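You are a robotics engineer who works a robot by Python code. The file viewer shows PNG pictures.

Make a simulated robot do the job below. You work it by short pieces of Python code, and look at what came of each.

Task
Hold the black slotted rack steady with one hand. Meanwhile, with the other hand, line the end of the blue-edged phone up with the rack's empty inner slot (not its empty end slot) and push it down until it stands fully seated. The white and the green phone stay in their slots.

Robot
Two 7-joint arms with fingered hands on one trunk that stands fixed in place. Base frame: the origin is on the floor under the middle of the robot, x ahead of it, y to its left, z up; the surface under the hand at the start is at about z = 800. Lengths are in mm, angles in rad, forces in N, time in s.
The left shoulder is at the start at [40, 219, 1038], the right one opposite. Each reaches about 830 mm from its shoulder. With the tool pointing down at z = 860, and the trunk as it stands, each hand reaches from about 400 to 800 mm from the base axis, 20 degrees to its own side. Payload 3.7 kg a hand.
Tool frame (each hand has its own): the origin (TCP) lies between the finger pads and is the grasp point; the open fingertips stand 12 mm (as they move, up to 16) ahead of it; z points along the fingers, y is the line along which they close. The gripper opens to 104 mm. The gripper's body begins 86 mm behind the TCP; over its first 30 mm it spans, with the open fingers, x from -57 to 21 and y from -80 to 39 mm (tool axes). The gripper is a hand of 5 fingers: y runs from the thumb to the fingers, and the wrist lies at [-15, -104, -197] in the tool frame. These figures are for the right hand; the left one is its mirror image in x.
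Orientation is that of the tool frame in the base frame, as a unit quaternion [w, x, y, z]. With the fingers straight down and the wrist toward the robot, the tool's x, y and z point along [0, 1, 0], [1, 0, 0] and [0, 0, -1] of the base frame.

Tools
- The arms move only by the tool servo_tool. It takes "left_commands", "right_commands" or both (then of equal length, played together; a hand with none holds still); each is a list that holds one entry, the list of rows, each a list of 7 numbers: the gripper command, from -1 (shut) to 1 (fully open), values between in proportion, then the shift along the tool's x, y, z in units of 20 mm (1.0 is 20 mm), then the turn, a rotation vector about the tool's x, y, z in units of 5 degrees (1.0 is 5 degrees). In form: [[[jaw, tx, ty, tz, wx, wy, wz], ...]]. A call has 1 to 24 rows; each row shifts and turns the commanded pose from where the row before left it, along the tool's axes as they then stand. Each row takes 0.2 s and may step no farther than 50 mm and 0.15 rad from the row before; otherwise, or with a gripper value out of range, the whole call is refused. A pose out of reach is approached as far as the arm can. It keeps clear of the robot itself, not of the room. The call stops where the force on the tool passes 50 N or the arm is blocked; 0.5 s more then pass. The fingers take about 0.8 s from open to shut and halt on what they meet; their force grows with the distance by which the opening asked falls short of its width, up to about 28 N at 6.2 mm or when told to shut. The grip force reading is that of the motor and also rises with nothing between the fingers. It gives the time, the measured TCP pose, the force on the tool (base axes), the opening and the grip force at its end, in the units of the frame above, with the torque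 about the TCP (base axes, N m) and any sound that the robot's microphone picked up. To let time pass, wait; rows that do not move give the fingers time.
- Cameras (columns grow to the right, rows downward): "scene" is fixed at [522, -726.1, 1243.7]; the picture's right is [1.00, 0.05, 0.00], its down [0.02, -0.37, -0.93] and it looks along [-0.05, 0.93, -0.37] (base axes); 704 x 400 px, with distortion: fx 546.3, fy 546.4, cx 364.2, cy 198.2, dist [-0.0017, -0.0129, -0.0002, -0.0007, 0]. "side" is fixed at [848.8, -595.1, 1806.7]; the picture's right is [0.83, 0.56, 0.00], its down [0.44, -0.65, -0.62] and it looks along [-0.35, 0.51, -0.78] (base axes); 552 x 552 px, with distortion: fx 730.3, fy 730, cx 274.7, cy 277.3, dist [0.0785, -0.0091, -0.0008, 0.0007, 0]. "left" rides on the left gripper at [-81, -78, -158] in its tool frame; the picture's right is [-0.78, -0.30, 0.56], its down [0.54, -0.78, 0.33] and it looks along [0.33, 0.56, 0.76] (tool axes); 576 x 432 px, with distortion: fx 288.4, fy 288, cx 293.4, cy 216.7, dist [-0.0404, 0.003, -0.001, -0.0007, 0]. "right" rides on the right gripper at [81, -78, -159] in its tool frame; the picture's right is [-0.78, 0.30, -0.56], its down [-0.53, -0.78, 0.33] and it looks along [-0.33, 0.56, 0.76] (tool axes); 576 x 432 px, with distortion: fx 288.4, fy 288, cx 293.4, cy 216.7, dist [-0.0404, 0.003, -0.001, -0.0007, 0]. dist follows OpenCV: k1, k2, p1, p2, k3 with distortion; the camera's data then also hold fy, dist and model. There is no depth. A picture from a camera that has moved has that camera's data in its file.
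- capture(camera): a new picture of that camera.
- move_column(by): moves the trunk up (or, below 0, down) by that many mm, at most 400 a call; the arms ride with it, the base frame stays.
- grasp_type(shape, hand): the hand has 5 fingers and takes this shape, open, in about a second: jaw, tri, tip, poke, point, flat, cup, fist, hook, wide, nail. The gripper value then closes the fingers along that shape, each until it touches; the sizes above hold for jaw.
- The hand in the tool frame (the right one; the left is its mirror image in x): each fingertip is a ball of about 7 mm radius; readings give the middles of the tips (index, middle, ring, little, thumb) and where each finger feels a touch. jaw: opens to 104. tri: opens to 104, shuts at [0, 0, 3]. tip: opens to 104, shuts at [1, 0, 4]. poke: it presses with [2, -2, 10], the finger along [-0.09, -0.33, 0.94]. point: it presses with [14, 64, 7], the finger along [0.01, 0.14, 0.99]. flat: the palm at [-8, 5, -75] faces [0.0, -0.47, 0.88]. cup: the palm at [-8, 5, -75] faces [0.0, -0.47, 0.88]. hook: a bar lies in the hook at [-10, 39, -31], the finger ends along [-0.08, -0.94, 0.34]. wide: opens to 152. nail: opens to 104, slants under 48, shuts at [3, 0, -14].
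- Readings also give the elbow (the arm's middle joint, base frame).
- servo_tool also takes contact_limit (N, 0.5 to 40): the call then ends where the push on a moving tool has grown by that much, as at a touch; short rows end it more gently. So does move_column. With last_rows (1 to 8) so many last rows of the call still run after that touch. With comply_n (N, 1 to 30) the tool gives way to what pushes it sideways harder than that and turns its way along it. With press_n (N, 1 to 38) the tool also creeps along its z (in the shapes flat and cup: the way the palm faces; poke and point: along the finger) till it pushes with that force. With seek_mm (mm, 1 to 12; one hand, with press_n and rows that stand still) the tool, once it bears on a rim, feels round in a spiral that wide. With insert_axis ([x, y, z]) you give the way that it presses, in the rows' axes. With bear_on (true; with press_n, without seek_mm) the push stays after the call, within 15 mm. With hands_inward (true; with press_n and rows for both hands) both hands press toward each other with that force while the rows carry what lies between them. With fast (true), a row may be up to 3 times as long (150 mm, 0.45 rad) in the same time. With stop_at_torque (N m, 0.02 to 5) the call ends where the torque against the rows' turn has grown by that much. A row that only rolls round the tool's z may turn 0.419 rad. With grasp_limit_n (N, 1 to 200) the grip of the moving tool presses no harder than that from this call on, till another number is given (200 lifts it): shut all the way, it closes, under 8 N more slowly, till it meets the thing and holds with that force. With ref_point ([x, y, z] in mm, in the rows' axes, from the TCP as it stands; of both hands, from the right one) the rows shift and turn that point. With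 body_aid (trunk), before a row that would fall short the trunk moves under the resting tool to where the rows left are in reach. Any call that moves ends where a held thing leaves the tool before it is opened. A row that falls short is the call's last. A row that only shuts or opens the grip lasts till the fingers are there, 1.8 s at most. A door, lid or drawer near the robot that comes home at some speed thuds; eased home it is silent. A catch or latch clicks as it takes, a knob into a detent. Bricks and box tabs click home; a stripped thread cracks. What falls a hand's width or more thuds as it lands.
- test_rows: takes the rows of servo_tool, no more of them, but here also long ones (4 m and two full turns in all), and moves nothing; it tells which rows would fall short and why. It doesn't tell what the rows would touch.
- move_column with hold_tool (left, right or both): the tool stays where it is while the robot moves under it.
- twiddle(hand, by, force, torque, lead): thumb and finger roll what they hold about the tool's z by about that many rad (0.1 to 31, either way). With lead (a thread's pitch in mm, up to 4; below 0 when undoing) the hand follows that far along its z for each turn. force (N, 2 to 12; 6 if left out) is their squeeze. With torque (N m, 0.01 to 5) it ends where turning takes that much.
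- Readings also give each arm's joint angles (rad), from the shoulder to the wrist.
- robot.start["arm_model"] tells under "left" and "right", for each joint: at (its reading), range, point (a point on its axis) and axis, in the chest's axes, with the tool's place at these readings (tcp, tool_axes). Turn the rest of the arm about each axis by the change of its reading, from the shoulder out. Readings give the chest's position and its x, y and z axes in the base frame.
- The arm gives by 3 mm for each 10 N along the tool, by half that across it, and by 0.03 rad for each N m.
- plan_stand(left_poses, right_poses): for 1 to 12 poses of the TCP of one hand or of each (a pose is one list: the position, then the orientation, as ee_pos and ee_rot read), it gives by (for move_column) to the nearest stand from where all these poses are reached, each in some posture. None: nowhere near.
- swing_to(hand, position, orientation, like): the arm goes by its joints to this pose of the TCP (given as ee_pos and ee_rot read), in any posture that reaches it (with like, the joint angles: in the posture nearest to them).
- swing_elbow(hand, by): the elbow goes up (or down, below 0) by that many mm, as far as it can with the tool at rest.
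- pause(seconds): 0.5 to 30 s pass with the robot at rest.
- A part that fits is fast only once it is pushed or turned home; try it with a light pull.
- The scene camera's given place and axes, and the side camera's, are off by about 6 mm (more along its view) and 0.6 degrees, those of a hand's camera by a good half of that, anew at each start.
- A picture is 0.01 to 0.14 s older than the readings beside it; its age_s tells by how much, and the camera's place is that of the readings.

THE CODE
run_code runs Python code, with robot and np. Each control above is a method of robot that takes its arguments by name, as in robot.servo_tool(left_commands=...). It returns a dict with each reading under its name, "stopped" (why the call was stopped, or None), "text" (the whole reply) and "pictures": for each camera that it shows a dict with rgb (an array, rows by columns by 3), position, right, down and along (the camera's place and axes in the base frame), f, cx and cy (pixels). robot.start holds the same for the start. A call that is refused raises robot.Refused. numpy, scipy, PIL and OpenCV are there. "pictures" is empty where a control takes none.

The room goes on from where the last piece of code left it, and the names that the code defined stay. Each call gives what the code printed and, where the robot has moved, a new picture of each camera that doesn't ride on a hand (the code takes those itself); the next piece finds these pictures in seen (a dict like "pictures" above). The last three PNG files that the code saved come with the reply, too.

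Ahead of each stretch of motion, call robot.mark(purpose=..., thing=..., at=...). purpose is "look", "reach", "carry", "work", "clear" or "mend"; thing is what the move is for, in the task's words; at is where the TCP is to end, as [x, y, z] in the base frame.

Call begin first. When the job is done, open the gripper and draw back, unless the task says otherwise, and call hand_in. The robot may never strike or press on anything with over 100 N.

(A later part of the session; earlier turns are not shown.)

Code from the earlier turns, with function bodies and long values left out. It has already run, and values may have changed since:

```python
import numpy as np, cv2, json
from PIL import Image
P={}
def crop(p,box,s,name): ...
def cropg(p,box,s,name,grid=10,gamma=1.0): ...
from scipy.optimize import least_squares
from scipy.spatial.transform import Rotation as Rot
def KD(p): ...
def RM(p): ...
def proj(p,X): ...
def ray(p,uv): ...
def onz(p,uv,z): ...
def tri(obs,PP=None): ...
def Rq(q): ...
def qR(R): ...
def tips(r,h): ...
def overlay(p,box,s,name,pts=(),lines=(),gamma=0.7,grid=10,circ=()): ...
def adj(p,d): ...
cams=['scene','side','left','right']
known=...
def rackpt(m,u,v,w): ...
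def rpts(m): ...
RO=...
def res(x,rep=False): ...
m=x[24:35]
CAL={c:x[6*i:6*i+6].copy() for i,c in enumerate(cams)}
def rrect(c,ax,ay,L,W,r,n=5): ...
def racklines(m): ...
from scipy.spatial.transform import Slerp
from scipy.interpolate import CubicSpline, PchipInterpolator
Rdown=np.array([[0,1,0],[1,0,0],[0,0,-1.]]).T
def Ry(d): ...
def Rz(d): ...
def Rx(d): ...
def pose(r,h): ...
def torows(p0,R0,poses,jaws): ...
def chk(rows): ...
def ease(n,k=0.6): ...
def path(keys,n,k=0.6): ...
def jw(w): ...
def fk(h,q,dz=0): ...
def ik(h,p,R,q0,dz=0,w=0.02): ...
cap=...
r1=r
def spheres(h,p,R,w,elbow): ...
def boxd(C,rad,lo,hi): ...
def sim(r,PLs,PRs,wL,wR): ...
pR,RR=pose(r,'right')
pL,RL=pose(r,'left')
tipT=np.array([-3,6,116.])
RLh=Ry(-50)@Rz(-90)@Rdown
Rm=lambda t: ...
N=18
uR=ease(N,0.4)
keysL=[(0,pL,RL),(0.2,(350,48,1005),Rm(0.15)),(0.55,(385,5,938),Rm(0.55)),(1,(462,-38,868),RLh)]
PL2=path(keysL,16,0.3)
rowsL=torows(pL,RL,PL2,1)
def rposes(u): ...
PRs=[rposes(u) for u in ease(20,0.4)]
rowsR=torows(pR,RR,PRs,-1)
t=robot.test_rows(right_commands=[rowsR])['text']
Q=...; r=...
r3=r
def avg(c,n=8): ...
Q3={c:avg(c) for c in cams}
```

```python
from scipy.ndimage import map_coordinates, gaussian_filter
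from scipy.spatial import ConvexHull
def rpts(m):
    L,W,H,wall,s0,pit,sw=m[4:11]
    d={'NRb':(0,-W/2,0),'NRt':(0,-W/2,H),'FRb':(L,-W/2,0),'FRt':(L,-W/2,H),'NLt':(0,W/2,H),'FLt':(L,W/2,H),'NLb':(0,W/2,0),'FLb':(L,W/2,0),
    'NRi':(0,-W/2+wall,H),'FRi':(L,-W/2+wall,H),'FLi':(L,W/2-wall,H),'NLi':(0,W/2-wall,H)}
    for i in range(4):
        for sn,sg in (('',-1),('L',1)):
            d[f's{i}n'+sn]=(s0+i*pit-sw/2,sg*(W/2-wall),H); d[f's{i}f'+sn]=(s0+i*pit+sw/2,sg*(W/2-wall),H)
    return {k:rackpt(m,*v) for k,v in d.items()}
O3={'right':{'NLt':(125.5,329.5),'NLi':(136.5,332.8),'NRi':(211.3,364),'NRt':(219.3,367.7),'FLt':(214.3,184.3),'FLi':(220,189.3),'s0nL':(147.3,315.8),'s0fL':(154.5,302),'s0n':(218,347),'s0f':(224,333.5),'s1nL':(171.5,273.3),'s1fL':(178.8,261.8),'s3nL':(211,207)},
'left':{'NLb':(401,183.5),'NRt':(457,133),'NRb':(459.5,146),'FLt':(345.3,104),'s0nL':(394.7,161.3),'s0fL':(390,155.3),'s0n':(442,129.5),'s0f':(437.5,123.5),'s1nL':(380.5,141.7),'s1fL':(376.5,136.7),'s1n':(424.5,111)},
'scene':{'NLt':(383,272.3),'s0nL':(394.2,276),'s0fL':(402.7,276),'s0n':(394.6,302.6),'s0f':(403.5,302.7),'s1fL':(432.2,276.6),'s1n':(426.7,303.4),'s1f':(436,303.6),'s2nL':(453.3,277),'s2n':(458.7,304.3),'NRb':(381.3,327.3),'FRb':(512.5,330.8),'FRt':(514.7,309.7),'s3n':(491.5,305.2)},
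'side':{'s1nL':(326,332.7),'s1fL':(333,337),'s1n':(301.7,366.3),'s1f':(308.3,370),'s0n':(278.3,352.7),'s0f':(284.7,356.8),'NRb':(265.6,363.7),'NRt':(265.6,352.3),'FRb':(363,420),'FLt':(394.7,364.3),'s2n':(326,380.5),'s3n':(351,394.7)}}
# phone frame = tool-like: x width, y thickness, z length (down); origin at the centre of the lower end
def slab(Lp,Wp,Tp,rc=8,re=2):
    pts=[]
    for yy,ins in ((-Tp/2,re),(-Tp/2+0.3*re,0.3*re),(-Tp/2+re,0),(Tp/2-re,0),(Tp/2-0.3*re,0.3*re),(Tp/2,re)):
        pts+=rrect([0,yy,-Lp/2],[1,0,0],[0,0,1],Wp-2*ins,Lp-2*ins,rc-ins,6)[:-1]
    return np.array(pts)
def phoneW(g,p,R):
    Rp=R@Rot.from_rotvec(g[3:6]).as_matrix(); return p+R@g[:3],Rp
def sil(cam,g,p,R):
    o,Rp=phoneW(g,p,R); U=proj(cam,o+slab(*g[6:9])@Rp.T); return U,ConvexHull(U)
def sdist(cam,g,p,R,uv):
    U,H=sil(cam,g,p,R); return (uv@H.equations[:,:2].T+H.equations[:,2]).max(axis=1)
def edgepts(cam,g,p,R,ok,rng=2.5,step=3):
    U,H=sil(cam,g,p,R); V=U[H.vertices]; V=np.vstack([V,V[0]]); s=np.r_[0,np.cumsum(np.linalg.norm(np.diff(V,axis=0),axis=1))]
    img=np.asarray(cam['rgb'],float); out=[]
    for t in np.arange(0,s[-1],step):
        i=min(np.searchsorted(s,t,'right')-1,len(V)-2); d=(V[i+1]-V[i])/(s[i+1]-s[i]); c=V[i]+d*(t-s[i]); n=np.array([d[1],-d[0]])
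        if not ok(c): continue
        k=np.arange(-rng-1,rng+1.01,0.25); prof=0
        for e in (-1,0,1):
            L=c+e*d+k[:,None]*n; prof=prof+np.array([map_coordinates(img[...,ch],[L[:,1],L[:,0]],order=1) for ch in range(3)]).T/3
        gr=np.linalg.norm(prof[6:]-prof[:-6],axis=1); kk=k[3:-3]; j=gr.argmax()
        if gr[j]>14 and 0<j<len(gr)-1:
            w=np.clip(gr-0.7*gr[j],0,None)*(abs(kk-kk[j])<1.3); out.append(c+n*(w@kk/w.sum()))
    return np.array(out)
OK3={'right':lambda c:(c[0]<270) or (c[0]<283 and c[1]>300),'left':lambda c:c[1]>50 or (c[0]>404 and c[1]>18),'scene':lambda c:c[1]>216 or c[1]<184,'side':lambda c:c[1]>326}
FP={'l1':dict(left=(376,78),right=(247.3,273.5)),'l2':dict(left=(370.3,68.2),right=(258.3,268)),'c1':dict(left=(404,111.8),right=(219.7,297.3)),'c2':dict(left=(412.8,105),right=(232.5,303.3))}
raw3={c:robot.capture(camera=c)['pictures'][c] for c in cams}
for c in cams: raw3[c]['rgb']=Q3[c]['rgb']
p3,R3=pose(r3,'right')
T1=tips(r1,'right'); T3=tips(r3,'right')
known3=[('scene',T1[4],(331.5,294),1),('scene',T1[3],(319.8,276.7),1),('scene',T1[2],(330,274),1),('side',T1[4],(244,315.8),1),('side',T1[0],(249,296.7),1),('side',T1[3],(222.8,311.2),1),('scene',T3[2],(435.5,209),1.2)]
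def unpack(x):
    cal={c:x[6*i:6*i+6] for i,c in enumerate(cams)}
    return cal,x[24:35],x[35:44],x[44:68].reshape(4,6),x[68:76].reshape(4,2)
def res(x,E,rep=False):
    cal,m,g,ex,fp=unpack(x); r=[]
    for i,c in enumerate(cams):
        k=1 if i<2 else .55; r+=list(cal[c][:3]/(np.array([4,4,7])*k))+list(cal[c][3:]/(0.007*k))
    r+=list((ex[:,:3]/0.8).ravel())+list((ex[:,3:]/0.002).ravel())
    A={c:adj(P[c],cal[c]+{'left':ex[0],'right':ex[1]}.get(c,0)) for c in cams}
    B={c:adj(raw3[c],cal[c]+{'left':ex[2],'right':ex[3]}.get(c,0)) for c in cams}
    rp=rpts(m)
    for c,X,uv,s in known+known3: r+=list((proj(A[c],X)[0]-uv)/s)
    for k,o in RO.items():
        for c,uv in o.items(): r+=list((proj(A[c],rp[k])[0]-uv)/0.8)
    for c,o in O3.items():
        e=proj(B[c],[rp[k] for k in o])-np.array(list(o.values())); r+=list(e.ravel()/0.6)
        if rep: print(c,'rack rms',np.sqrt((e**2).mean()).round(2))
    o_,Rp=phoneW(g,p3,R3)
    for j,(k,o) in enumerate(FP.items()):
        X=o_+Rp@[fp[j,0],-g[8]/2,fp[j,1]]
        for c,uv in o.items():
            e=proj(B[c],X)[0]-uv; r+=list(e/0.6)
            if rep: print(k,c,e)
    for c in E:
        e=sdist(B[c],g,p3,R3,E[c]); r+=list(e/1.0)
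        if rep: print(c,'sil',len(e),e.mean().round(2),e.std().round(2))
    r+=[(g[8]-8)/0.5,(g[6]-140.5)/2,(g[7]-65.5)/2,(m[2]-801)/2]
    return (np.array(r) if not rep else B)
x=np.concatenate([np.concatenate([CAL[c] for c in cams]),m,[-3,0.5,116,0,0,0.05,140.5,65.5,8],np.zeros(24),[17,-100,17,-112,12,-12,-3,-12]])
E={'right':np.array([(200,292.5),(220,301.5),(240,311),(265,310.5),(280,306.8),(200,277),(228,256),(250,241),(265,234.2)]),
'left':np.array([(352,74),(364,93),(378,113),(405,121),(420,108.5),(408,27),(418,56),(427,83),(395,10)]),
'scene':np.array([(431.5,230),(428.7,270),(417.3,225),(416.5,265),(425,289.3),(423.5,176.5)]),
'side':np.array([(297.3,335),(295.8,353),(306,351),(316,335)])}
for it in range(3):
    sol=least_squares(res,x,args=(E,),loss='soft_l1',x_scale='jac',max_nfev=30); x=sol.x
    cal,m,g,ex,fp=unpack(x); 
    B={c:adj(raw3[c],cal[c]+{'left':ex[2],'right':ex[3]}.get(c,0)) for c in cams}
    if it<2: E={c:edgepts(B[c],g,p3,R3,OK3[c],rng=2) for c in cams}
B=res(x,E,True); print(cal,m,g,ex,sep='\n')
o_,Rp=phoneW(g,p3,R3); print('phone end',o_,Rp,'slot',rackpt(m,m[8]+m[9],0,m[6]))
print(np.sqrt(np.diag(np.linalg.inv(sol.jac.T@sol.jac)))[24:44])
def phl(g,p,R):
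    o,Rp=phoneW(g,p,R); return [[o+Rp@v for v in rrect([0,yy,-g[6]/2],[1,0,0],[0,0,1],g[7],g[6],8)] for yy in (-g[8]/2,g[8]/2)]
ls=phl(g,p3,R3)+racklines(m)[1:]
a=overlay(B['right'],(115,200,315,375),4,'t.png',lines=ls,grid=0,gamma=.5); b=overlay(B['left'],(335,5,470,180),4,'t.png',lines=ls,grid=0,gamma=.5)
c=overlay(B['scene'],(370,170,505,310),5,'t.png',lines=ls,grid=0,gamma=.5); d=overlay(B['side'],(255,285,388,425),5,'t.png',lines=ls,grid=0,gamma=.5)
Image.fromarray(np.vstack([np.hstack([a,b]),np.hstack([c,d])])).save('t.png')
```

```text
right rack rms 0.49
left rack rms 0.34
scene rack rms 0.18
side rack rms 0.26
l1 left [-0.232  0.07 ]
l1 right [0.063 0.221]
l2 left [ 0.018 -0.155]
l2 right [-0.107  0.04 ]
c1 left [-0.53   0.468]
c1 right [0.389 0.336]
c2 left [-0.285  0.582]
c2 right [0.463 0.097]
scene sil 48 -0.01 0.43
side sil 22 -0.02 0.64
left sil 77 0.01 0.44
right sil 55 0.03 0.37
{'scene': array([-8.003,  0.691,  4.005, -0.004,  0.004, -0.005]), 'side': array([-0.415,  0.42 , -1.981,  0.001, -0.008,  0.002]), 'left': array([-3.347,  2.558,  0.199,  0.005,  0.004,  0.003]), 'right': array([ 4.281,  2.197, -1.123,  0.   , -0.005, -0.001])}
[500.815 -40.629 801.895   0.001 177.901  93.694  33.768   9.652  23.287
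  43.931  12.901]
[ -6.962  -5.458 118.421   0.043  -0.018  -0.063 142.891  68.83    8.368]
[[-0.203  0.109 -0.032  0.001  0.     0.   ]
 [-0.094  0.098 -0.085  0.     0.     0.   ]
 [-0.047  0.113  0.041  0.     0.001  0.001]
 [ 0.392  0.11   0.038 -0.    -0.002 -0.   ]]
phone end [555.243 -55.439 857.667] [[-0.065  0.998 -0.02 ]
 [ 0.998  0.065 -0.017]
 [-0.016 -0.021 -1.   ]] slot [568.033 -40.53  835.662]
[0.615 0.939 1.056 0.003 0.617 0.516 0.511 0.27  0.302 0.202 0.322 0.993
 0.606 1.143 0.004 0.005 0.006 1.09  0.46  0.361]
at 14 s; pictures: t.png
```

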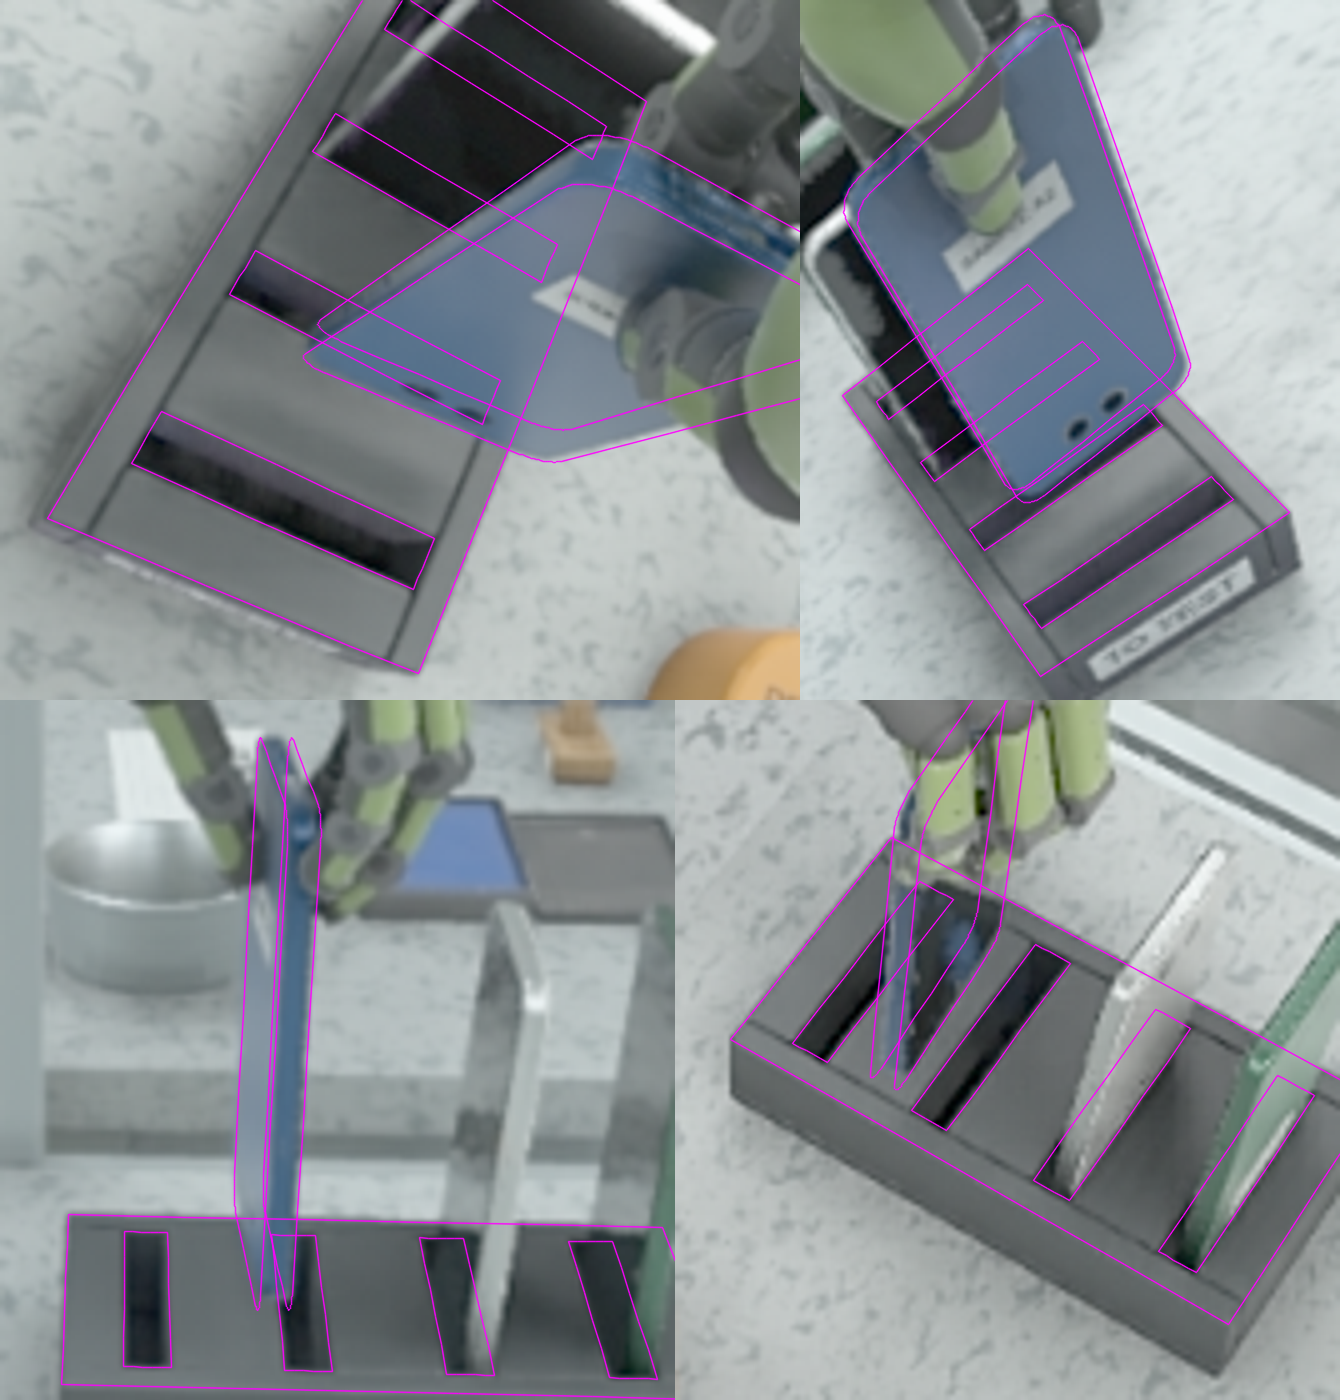

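```python
CAL={c:np.array(cal[c]) for c in cams}; m3=m.copy(); g3=g.copy(); fp3=fp.copy(); ex3=ex.copy()
pL,RL=pose(r,'left'); pR,RR=pose(r,'right')
sl=Slerp([0,1],Rot.from_matrix(np.array([RL,RLh])))
keysL=[(0,pL,RL),(0.2,(350,48,1005),Rm(0.15)),(0.55,(388,3,935),Rm(0.55)),(1,(476,-39,856),RLh)]
PL2=path(keysL,17,0.3)
sim(r,PL2[::2]+[(np.array([520,-39,819.]),RLh)],[(pR,RR)]*10,104,9)
sim(r,[PL2[-1]],[(pR,RR)],152,9)
rowsL=torows(pL,RL,PL2,1);print(chk(rowsL))
t=robot.test_rows(left_commands=[rowsL])['text'];print(t)
if 'every row' in t:
    robot.mark(purpose='reach',thing='black slotted rack',at=[476,-39,856])
    r=robot.servo_tool(left_commands=[rowsL]); print(r['stopped'],r['left_ee_pos'],r['left_elbow'])
    if r['stopped'] is None and np.linalg.norm(np.array(r['left_ee_pos'])-PL2[-1][0])<6:
        r=robot.grasp_type(shape='wide',hand='left')
    print(r['text'])
    Q={c:cap(c) for c in cams}
    Image.fromarray(np.hstack([Q['left']['rgb'],Q['right']['rgb']])).save('h.png')
    ci=[(X,7) for X in tips(r,'left')]
    overlay(Q['side'],(170,180,410,425),5,'c2.png',circ=ci,gamma=0.7)
```

```text
[ 350.   78. 1034.] [558. -49. 976.] tip [567. -51. 860.] arms 65 (1,19) post 21 37 table 226 err 0 0 [ 2.22 -1.99] [ 1.58 -1.86]
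[ 350.   57. 1015.] [558. -49. 976.] tip [567. -51. 860.] arms 73 (5,19) post 20 37 table 210 err 0 0 [ 2.27 -1.95] [ 1.58 -1.86]
[352.  38. 991.] [558. -49. 976.] tip [567. -51. 860.] arms 76 (11,19) post 37 37 table 190 err 0 0 [ 2.33 -1.88] [ 1.58 -1.86]
[366.  20. 965.] [558. -49. 976.] tip [567. -51. 860.] arms 80 (11,19) post 66 37 table 164 err 0 0 [ 2.37 -1.76] [ 1.58 -1.86]
[386.   5. 938.] [558. -49. 976.] tip [567. -51. 860.] arms 67 (10,14) post 96 37 table 136 err 0 0 [ 2.38 -1.59] [ 1.58 -1.86]
[406.  -9. 913.] [558. -49. 976.] tip [567. -51. 860.] arms 65 (10,14) post 77 37 table 109 err 0 0 [ 2.35 -1.42] [ 1.58 -1.86]
[430. -22. 891.] [558. -49. 976.] tip [567. -51. 860.] arms 69 (9,13) post 61 37 table 80 err 0 0 [ 2.29 -1.22] [ 1.58 -1.86]
[454. -32. 871.] [558. -49. 976.] tip [567. -51. 860.] arms 77 (9,12) post 60 37 table 58 err 0 0 [ 2.21 -1.02] [ 1.58 -1.86]
[476. -39. 856.] [558. -49. 976.] tip [567. -51. 860.] arms 86 (11,13) post 57 37 table 40 err 0 0 [ 2.11 -0.83] [ 1.58 -1.86]
[520. -39. 819.] [558. -49. 976.] tip [567. -51. 860.] arms 73 (11,12) post 21 37 table 3 err 0 0 [ 1.93 -0.69] [ 1.58 -1.86]
[476. -39. 856.] [558. -49. 976.] tip [567. -51. 860.] arms 86 (11,13) post 43 37 table 40 err 0 0 [ 2.11 -0.83] [ 1.58 -1.86]
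(17, np.float64(18.5), np.float64(0.135))
every row is in reach
left fingertips at the last pose, as now bent (base frame): [[473.0, -98.0, 853.0], [485.0, -99.0, 866.0], [493.0, -100.0, 881.0], [488.0, -97.0, 905.0], [477.0, 19.0, 858.0]]
None [473.9, -39.6, 859.1] [328.9, 342.8, 1091.1]
time_s: 19.4
left_ee_pos: [474.0, -39.6, 859.1]
left_ee_rot: [-0.001, 0.905, -0.001, 0.425]
left_ft_force: [-0.5, 0.4, -0.5]
left_ft_torque: [0.0, -0.03, -0.03]
left_grip_width: 148.9
left_finger_force: 0.1
left_shape: wide
left_fingertips: [[-5.7, 82.2, -13.2], [10.7, 80.4, -11.2], [28.0, 82.3, -14.9], [44.1, 74.4, -33.5], [1.0, -83.8, -14.2]]
left_joint angles: [1.772, 0.461, -1.923, 2.129, 0.463, -0.805, 0.391]
left_elbow: [328.9, 342.8, 1091.1]
right_ee_pos: [558.2, -49.2, 976.6]
right_ee_rot: [0.008, 0.707, 0.708, 0.008]
right_ft_force: [-0.5, 0.3, -2.5]
right_ft_torque: [0.02, -0.04, 0.02]
right_grip_width: 6.7
right_finger_force: 28.0
right_shape: jaw
right_fingertips: [[4.0, 10.2, 3.9], [-10.4, 8.4, 1.3], [-26.6, 6.5, 0.2], [-41.9, 8.5, -12.0], [0.4, -6.7, 1.2]]
right_touch: [[5.1, 7.7, 3.0], [-9.9, 3.5, 2.0], [-26.7, 2.4, 0.0], -, [-0.4, -1.7, 1.4]]
right_joint angles: [1.428, 0.257, -0.909, 1.592, 0.756, -1.866, 0.935]
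right_elbow: [348.9, -283.2, 1004.3]
trunk travel left (down, up): [-275.0, 196.0]
chest position: [2.7, 0.0, 1037.1]
chest axes: [[1.0, 0.0, -0.0024], [0.0, 1.0, 0.0], [0.0024, 0.0, 1.0]]
at 19 s; pictures: scene, side, h.png, c2.png
```

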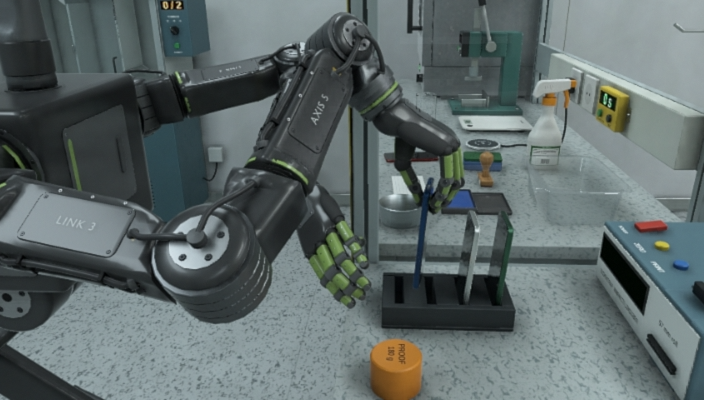

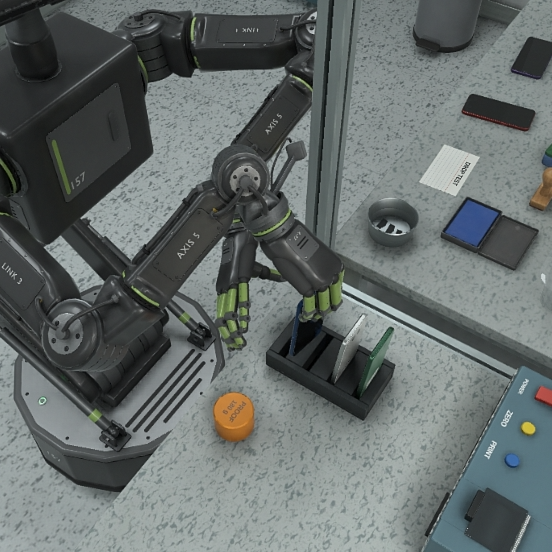

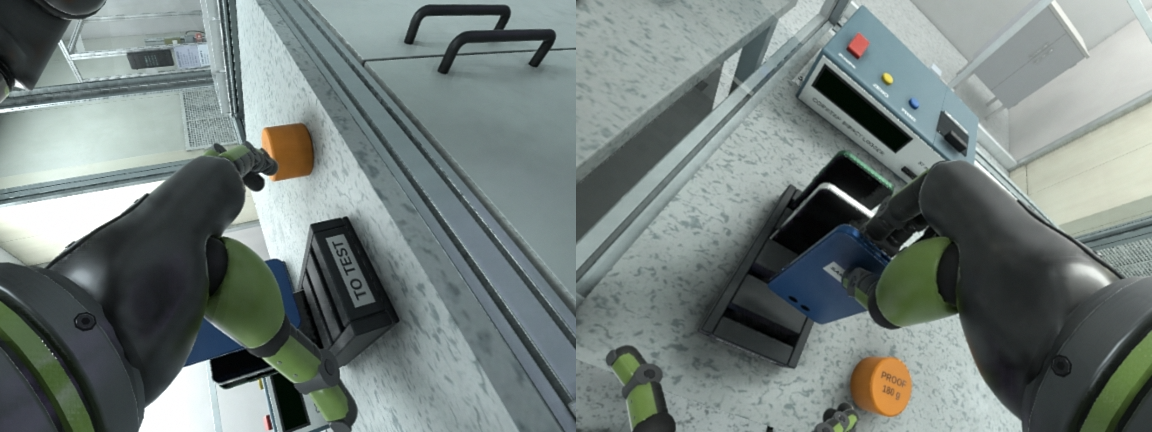

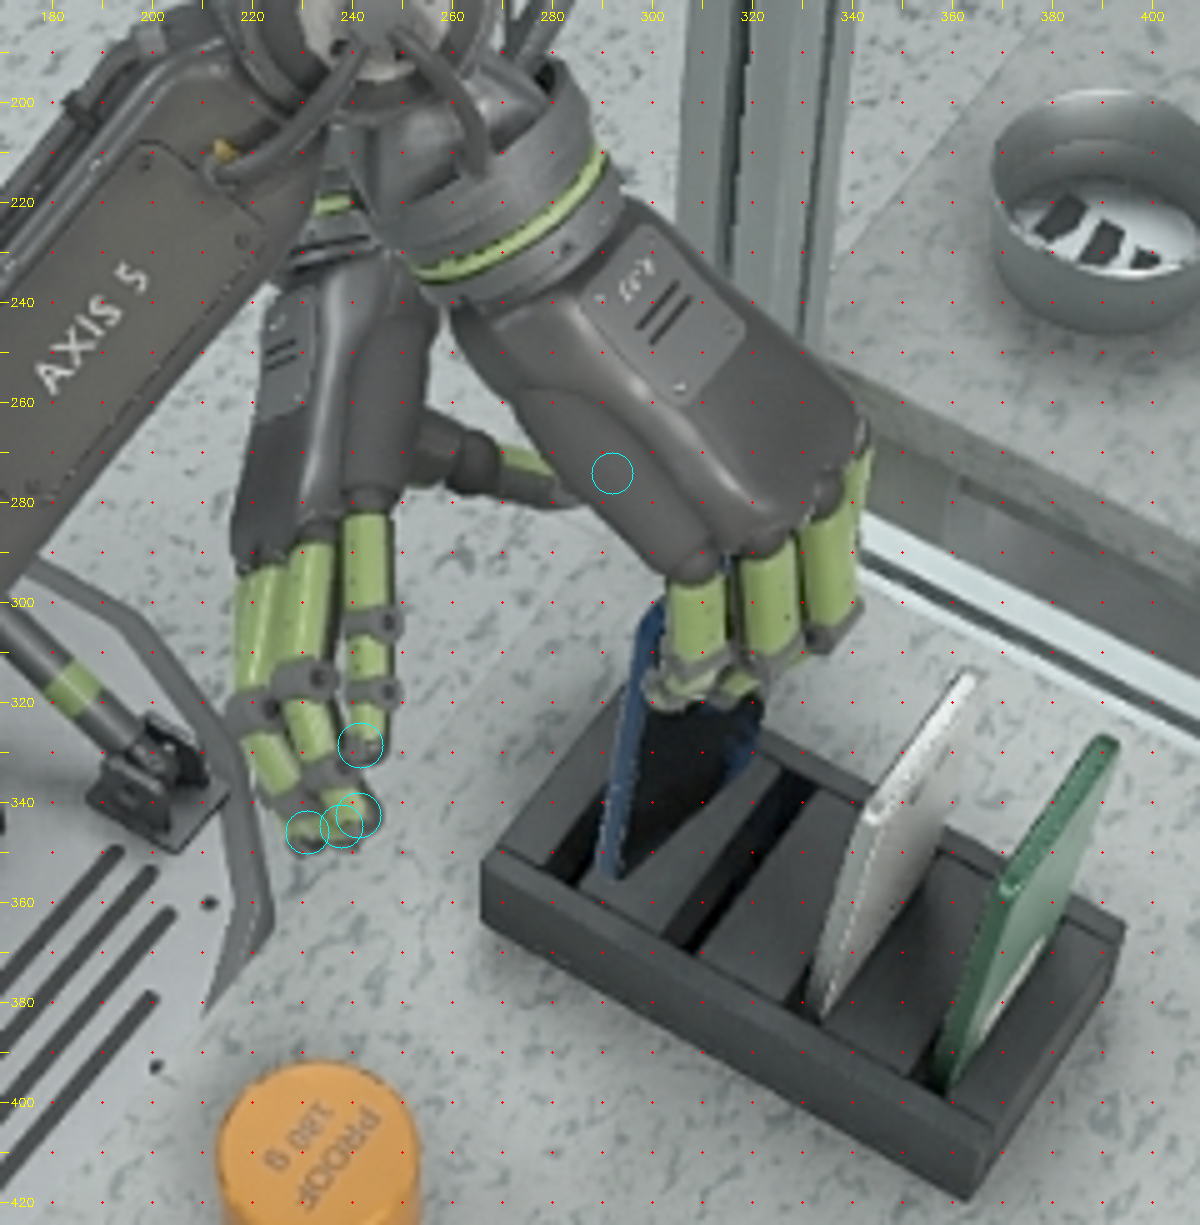

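```python
r4=r
Q4={c:avg(c,4) for c in cams}
cropg(Q4['right'],(115,170,335,375),6,'c1.png',gamma=0.45)
cropg(Q4['scene'],(370,160,480,320),7,'c2.png',gamma=0.55)
cropg(Q4['left'],(170,200,410,400),5,'c3.png',gamma=0.5)
```

```text
at 19 s; pictures: c1.png, c2.png, c3.png
```

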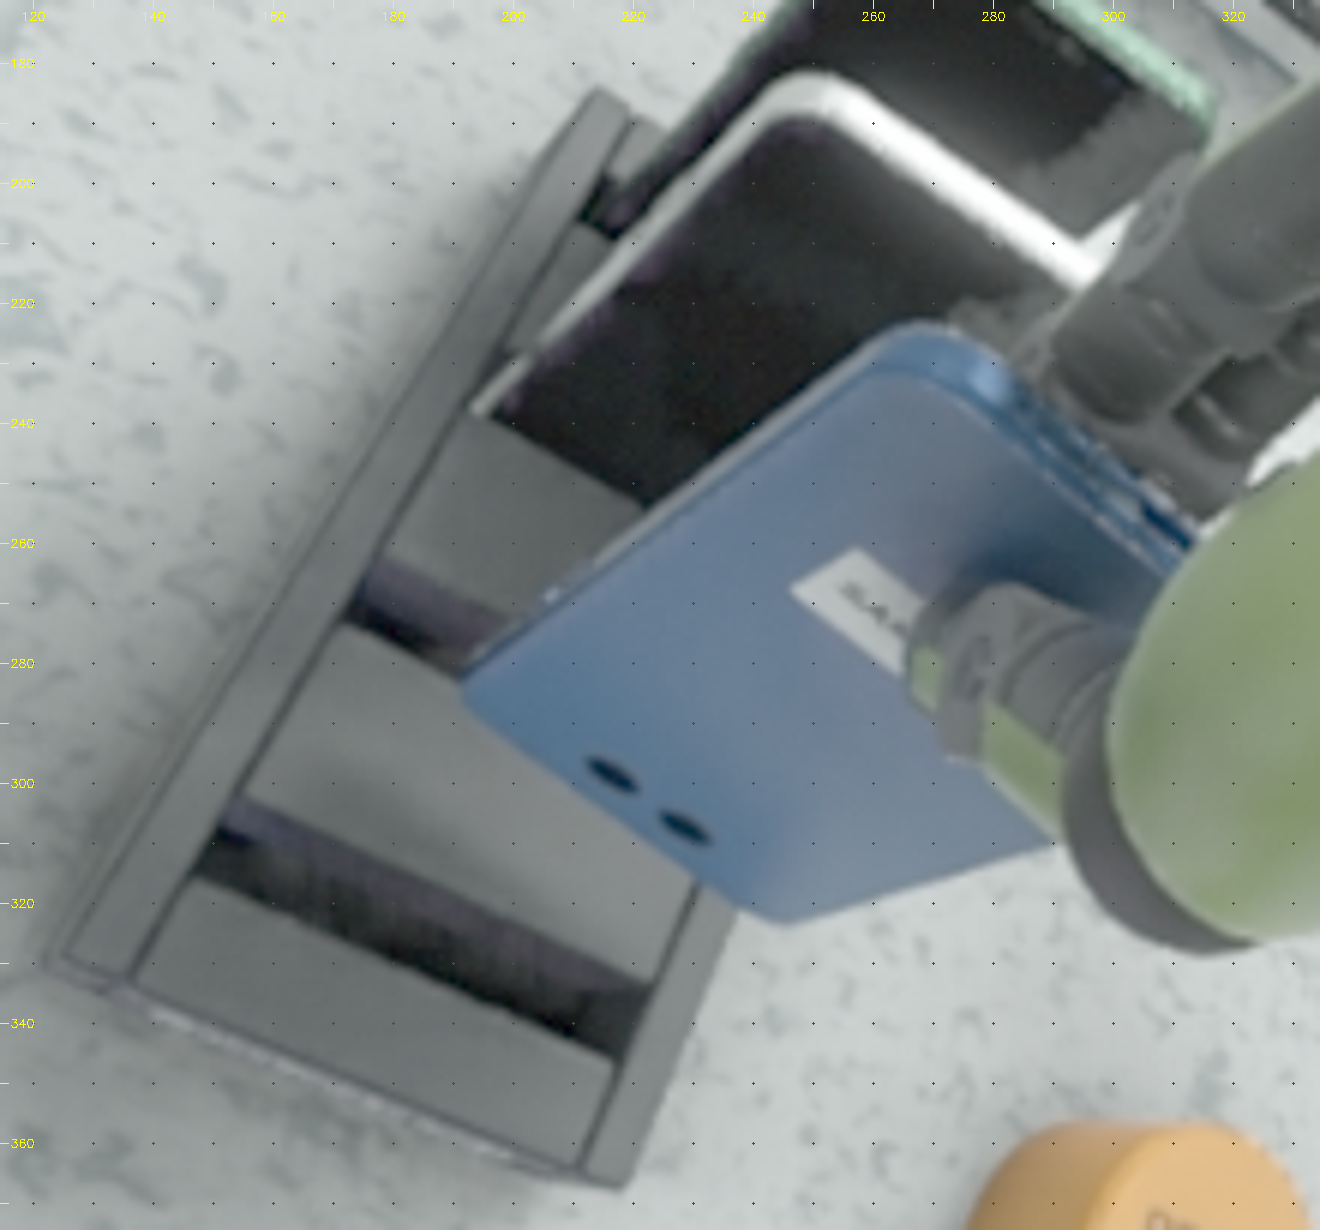

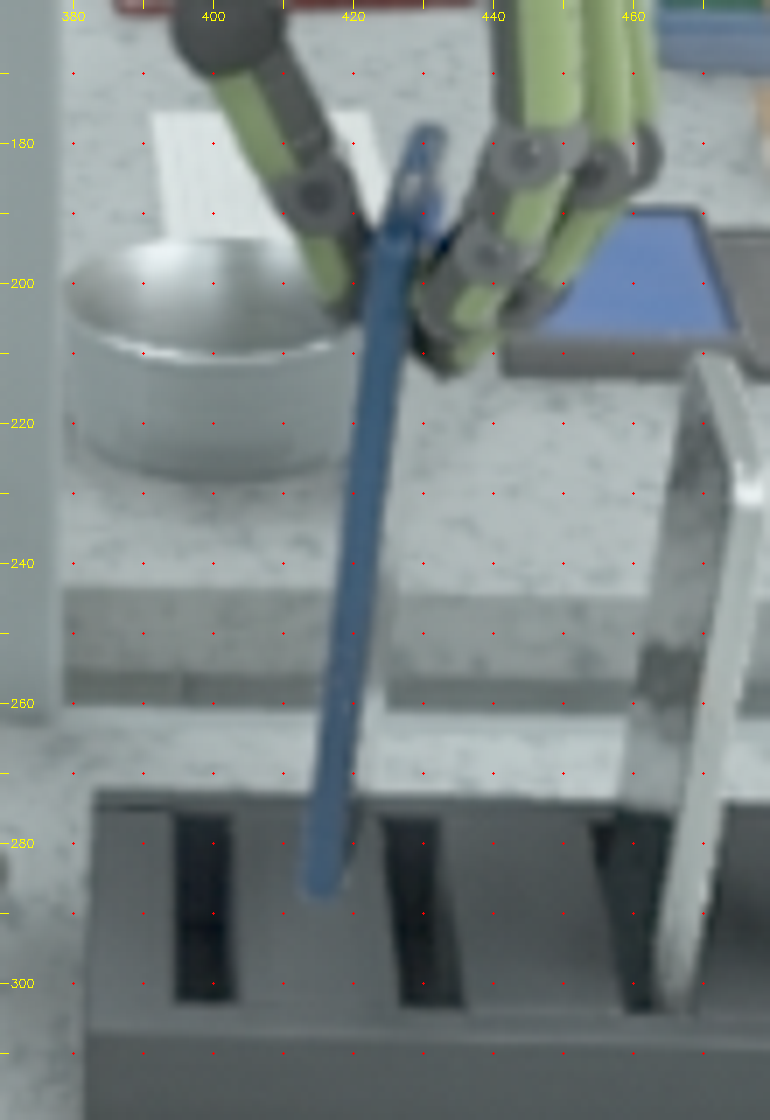

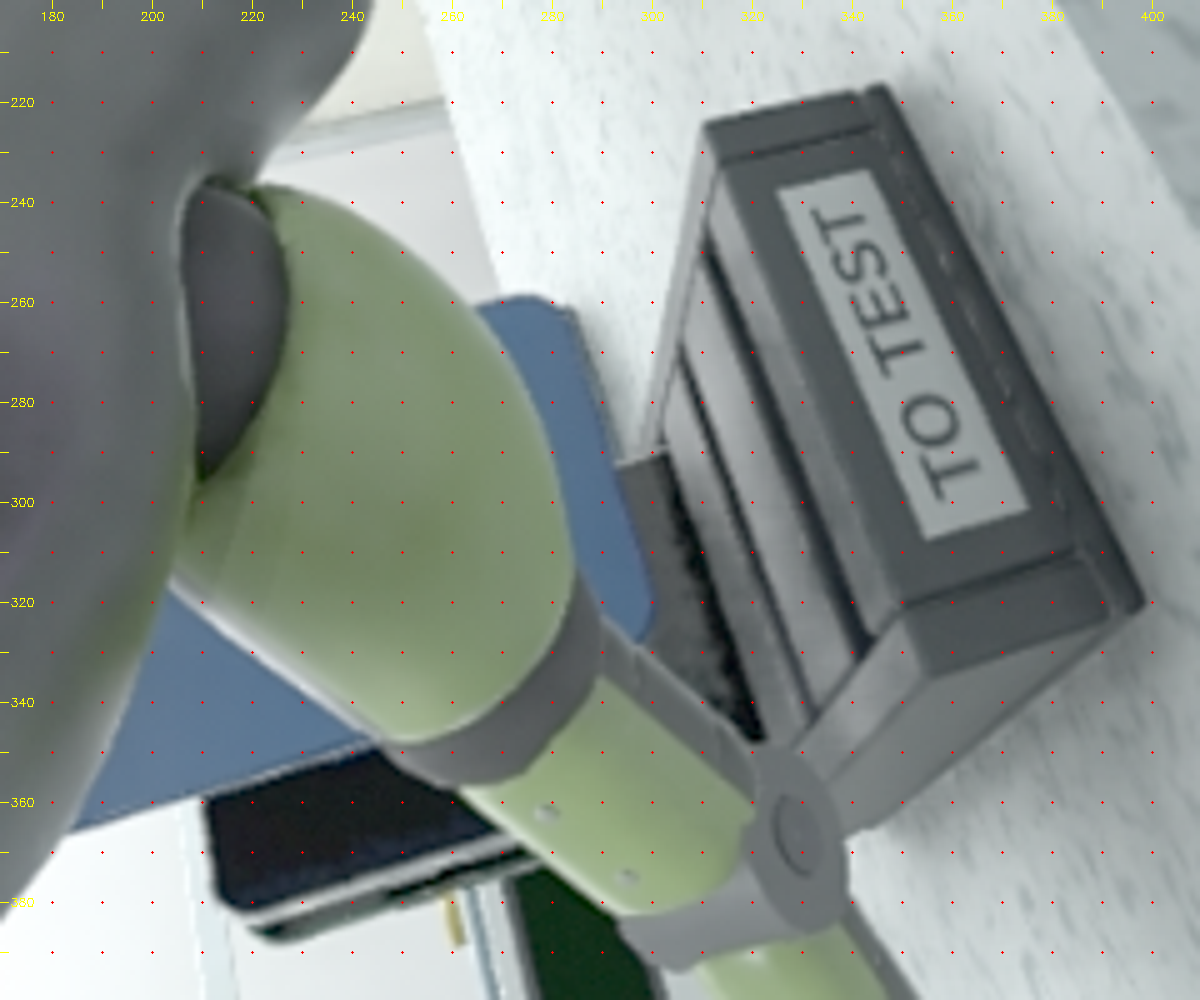

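```python
def fitphone(Q,r,g0,OK,E0=None,feat=None,iters=3,rng=2):
    p,R=pose(r,'right'); g=g0.copy()
    def f(v,E):
        gg=np.r_[v,g0[6:]]; out=[]
        for c in E:
            if len(E[c]): out+=list(sdist(Q[c],gg,p,R,E[c])/0.8)
        if feat:
            o_,Rp=phoneW(gg,p,R)
            for j,uv in feat.items(): out+=list((proj(Q['right'],o_+Rp@[fp3[j,0],-gg[8]/2,fp3[j,1]])[0]-uv)/0.4)
        return np.array(out)
    for it in range(iters):
        E=E0 if (it==0 and E0 is not None) else {c:edgepts(Q[c],g,p,R,OK[c],rng=rng) for c in OK}
        s=least_squares(f,g[:6],args=(E,),loss='soft_l1',x_scale=[1,1,1,.01,.01,.01]); g=np.r_[s.x,g0[6:]]
    for c in E:
        if len(E[c]): e=sdist(Q[c],g,p,R,E[c]); print(c,len(e),e.mean().round(2),e.std().round(2))
    o_,Rp=phoneW(g,p,R); print('g',g,'end',o_,'rotvec deg',np.degrees(Rot.from_matrix(Rp@Rdown.T).as_rotvec()))
    return g
Q4['right']=adj(Q4['right'],ex3[3])
E0={'right':np.array([(210,299.5),(230,316),(265,318),(285,311.5),(215,262),(245,238),(269,222.7),(300,247.5)]),
'scene':np.array([(426,220),(420.3,220),(419.7,275),(413.7,275),(415.5,288),(431,177)]),
'side':np.array([(293,330),(290,348),(303,345.5),(315,335)])}
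OK4={'right':lambda c:(c[0]<272) or (c[0]<288 and c[1]>300),'scene':lambda c:c[1]>216 or c[1]<184,'side':lambda c:c[1]>326}
g4=fitphone(Q4,r4,g3,OK4,E0,feat={0:(246.2,267.7),1:(257,260.7),2:(216.5,298.7),3:(228.5,307.5)})
p4,R4=pose(r4,'right')
ls=phl(g4,p4,R4)+racklines(m3)[1:]
def panel(Q,ls,name='t.png'):
    a=overlay(Q['right'],(115,200,315,375),4,name,lines=ls,grid=0,gamma=.5); b=overlay(Q['left'],(250,205,385,380),4,name,lines=ls,grid=0,gamma=.5)
    c=overlay(Q['scene'],(370,170,505,310),5,name,lines=ls,grid=0,gamma=.5); d=overlay(Q['side'],(255,285,388,425),5,name,lines=ls,grid=0,gamma=.5)
    Image.fromarray(np.vstack([np.hstack([a,b]),np.hstack([c,d])])).save(name)
panel(Q4,ls)
```

```text
right 67 -0.03 0.61
scene 51 -0.69 0.66
side 25 0.42 0.64
g [ -3.271 -11.87  116.186   0.093  -0.018   0.121 142.891  68.83    8.368] end [548.965 -52.486 860.175] rotvec deg [-0.938  4.01  -6.853]
at 19 s; pictures: t.png
```

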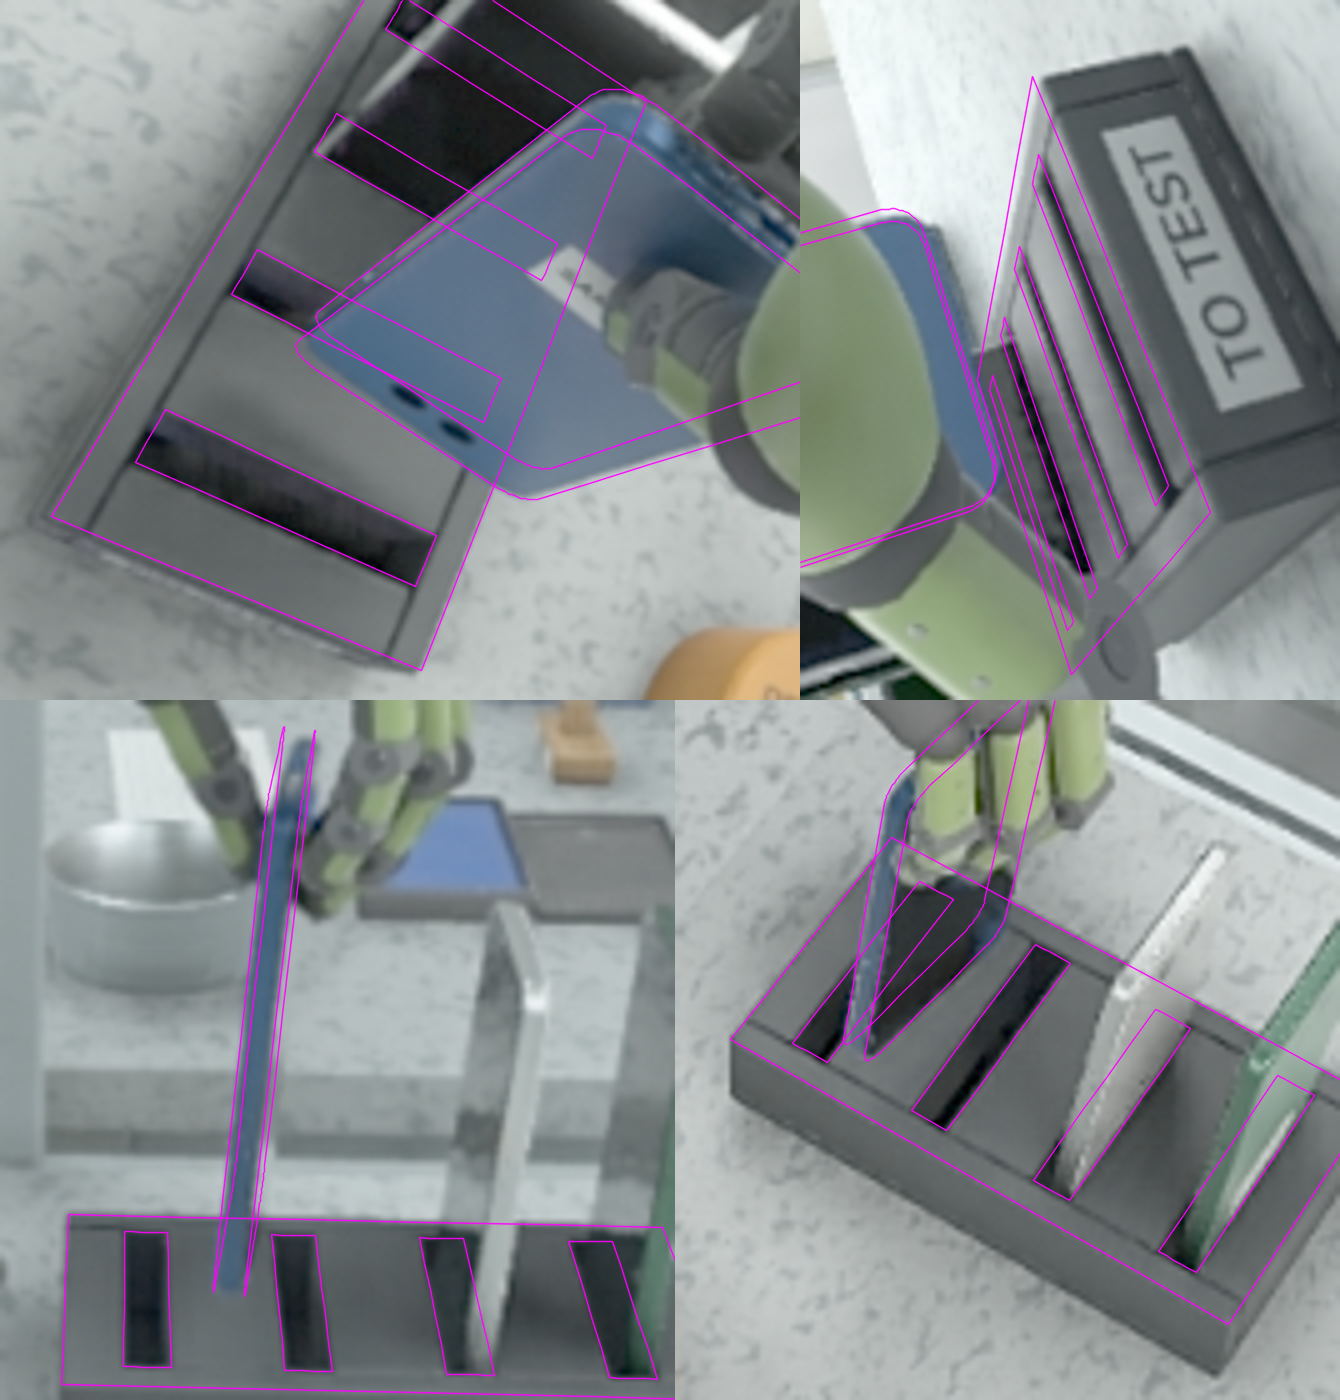

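```python
def toolfor(g,end,Rp):
    R=Rp@Rot.from_rotvec(g[3:6]).as_matrix().T; return np.array(end)-R@g[:3],R
pL,RL=pose(r,'left'); pR,RR=pose(r,'right')
tp,tR=toolfor(g4,[567,-42,856],Ry(2)@Rdown); print(tp,np.degrees(Rot.from_matrix(tR@Rdown.T).as_rotvec()))
n=7
PRs=path([(0,pR,RR),(1,tp,tR)],5)+[(tp,tR)]*2
PLs=path([(0,pL,RL),(1,(517,-38.8,820.5),RLh)],n,0.4)
sim(r,PLs[::3],PRs[::3],122,8)
rowsL=torows(pL,RL,PLs,list(np.linspace(0.9,0.58,n))); rowsR=torows(pR,RR,PRs,-1)
t=robot.test_rows(left_commands=[rowsL],right_commands=[rowsR])['text'];print(t)
if 'every row' in t:
    robot.mark(purpose='reach',thing='black slotted rack',at=[517,-38.8,820.5])
    r=robot.servo_tool(left_commands=[rowsL],right_commands=[rowsR],contact_limit=6); print(r['text'])
    Q={c:cap(c) for c in cams}
    Image.fromarray(np.hstack([Q['left']['rgb'],Q['right']['rgb']])).save('h.png')
    ci=[(X,7) for X in tips(r,'left')]; print(tips(r,'left'))
    overlay(Q['scene'],(320,160,520,340),6,'c1.png',circ=ci,gamma=0.6)
    overlay(Q['side'],(210,260,410,425),6,'c2.png',circ=ci,gamma=0.6)
```

```text
[571.821 -40.028 972.721] [ 1.133 -3.308  6.904]
[479. -40. 855.] [560. -48. 976.] tip [569. -50. 860.] arms 87 (11,13) post 56 38 table 39 err 0 0 [ 2.11 -0.79] [ 1.58 -1.84]
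[499. -39. 837.] [570. -41. 973.] tip [582. -41. 858.] arms 86 (11,13) post 40 41 table 21 err 0 0 [ 2.02 -0.72] [ 1.57 -1.75]
[517. -39. 820.] [572. -40. 973.] tip [585. -40. 857.] arms 84 (11,12) post 23 42 table 5 err 0 0 [ 1.94 -0.67] [ 1.56 -1.74]
every row is in reach
left fingertips at the last pose, as now bent (base frame): [[504.0, -121.0, 825.0], [516.0, -119.0, 837.0], [524.0, -121.0, 852.0], [521.0, -113.0, 876.0], [507.0, 44.0, 831.0]]
right fingertips at the last pose, as now bent (base frame): [[581.0, -34.0, 969.0], [581.0, -49.0, 971.0], [581.0, -65.0, 973.0], [583.0, -80.0, 985.0], [564.0, -39.0, 971.0]]
time_s: 22.3
left_ee_pos: [518.7, -38.5, 821.0]
left_ee_rot: [0.003, 0.907, -0.001, 0.42]
left_ft_force: [-0.8, -0.1, 0.7]
left_ft_torque: [0.01, -0.02, 0.01]
left_grip_width: 120.3
left_finger_force: 0.0
left_shape: wide
left_fingertips: [[-5.9, 62.0, -0.1], [11.2, 65.4, -0.4], [26.5, 67.9, -3.7], [43.3, 65.1, -24.8], [-0.3, -56.1, 1.2]]
left_touch: [-, -, -, -, [-0.8, -47.5, -22.8]]
left_joint angles: [1.693, 0.443, -1.962, 1.95, 0.405, -0.66, 0.365]
left_elbow: [334.2, 337.6, 1062.2]
right_ee_pos: [572.1, -38.7, 972.6]
right_ee_rot: [0.012, 0.664, 0.747, 0.023]
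right_ft_force: [0.8, 0.3, -1.2]
right_ft_torque: [-0.01, 0.04, 0.01]
right_grip_width: 6.0
right_finger_force: 27.5
right_shape: jaw
right_fingertips: [[7.6, 10.5, 4.1], [-10.8, 9.8, 3.1], [-28.1, 7.4, 0.6], [-41.9, 8.5, -12.0], [0.4, -6.7, 1.2]]
right_touch: [[6.8, 5.8, 3.4], [-10.0, 4.5, 2.1], [-27.3, 3.2, 0.1], -, [0.6, -2.8, 2.1]]
right_joint angles: [1.414, 0.26, -0.901, 1.56, 0.771, -1.756, 0.824]
right_elbow: [347.3, -287.1, 1001.0]
left joints allow a turn about the tool's z of: [0.524, -2.793]
right joints allow a turn about the tool's z of: [1.745, -1.92]
trunk travel left (down, up): [-275.0, 196.0]
chest position: [2.4, 1.1, 1034.4]
chest axes: [[1.0, 0.0, -0.0025], [0.0, 1.0, -0.0002], [0.0025, 0.0002, 1.0]]
[[ 514.538 -100.502  816.851]
 [ 525.356 -103.888  830.101]
 [ 532.726 -106.357  843.915]
 [ 527.515 -103.412  870.362]
 [ 519.664   17.591  819.737]]
at 22 s; pictures: scene, side, h.png, c1.png, c2.png
```

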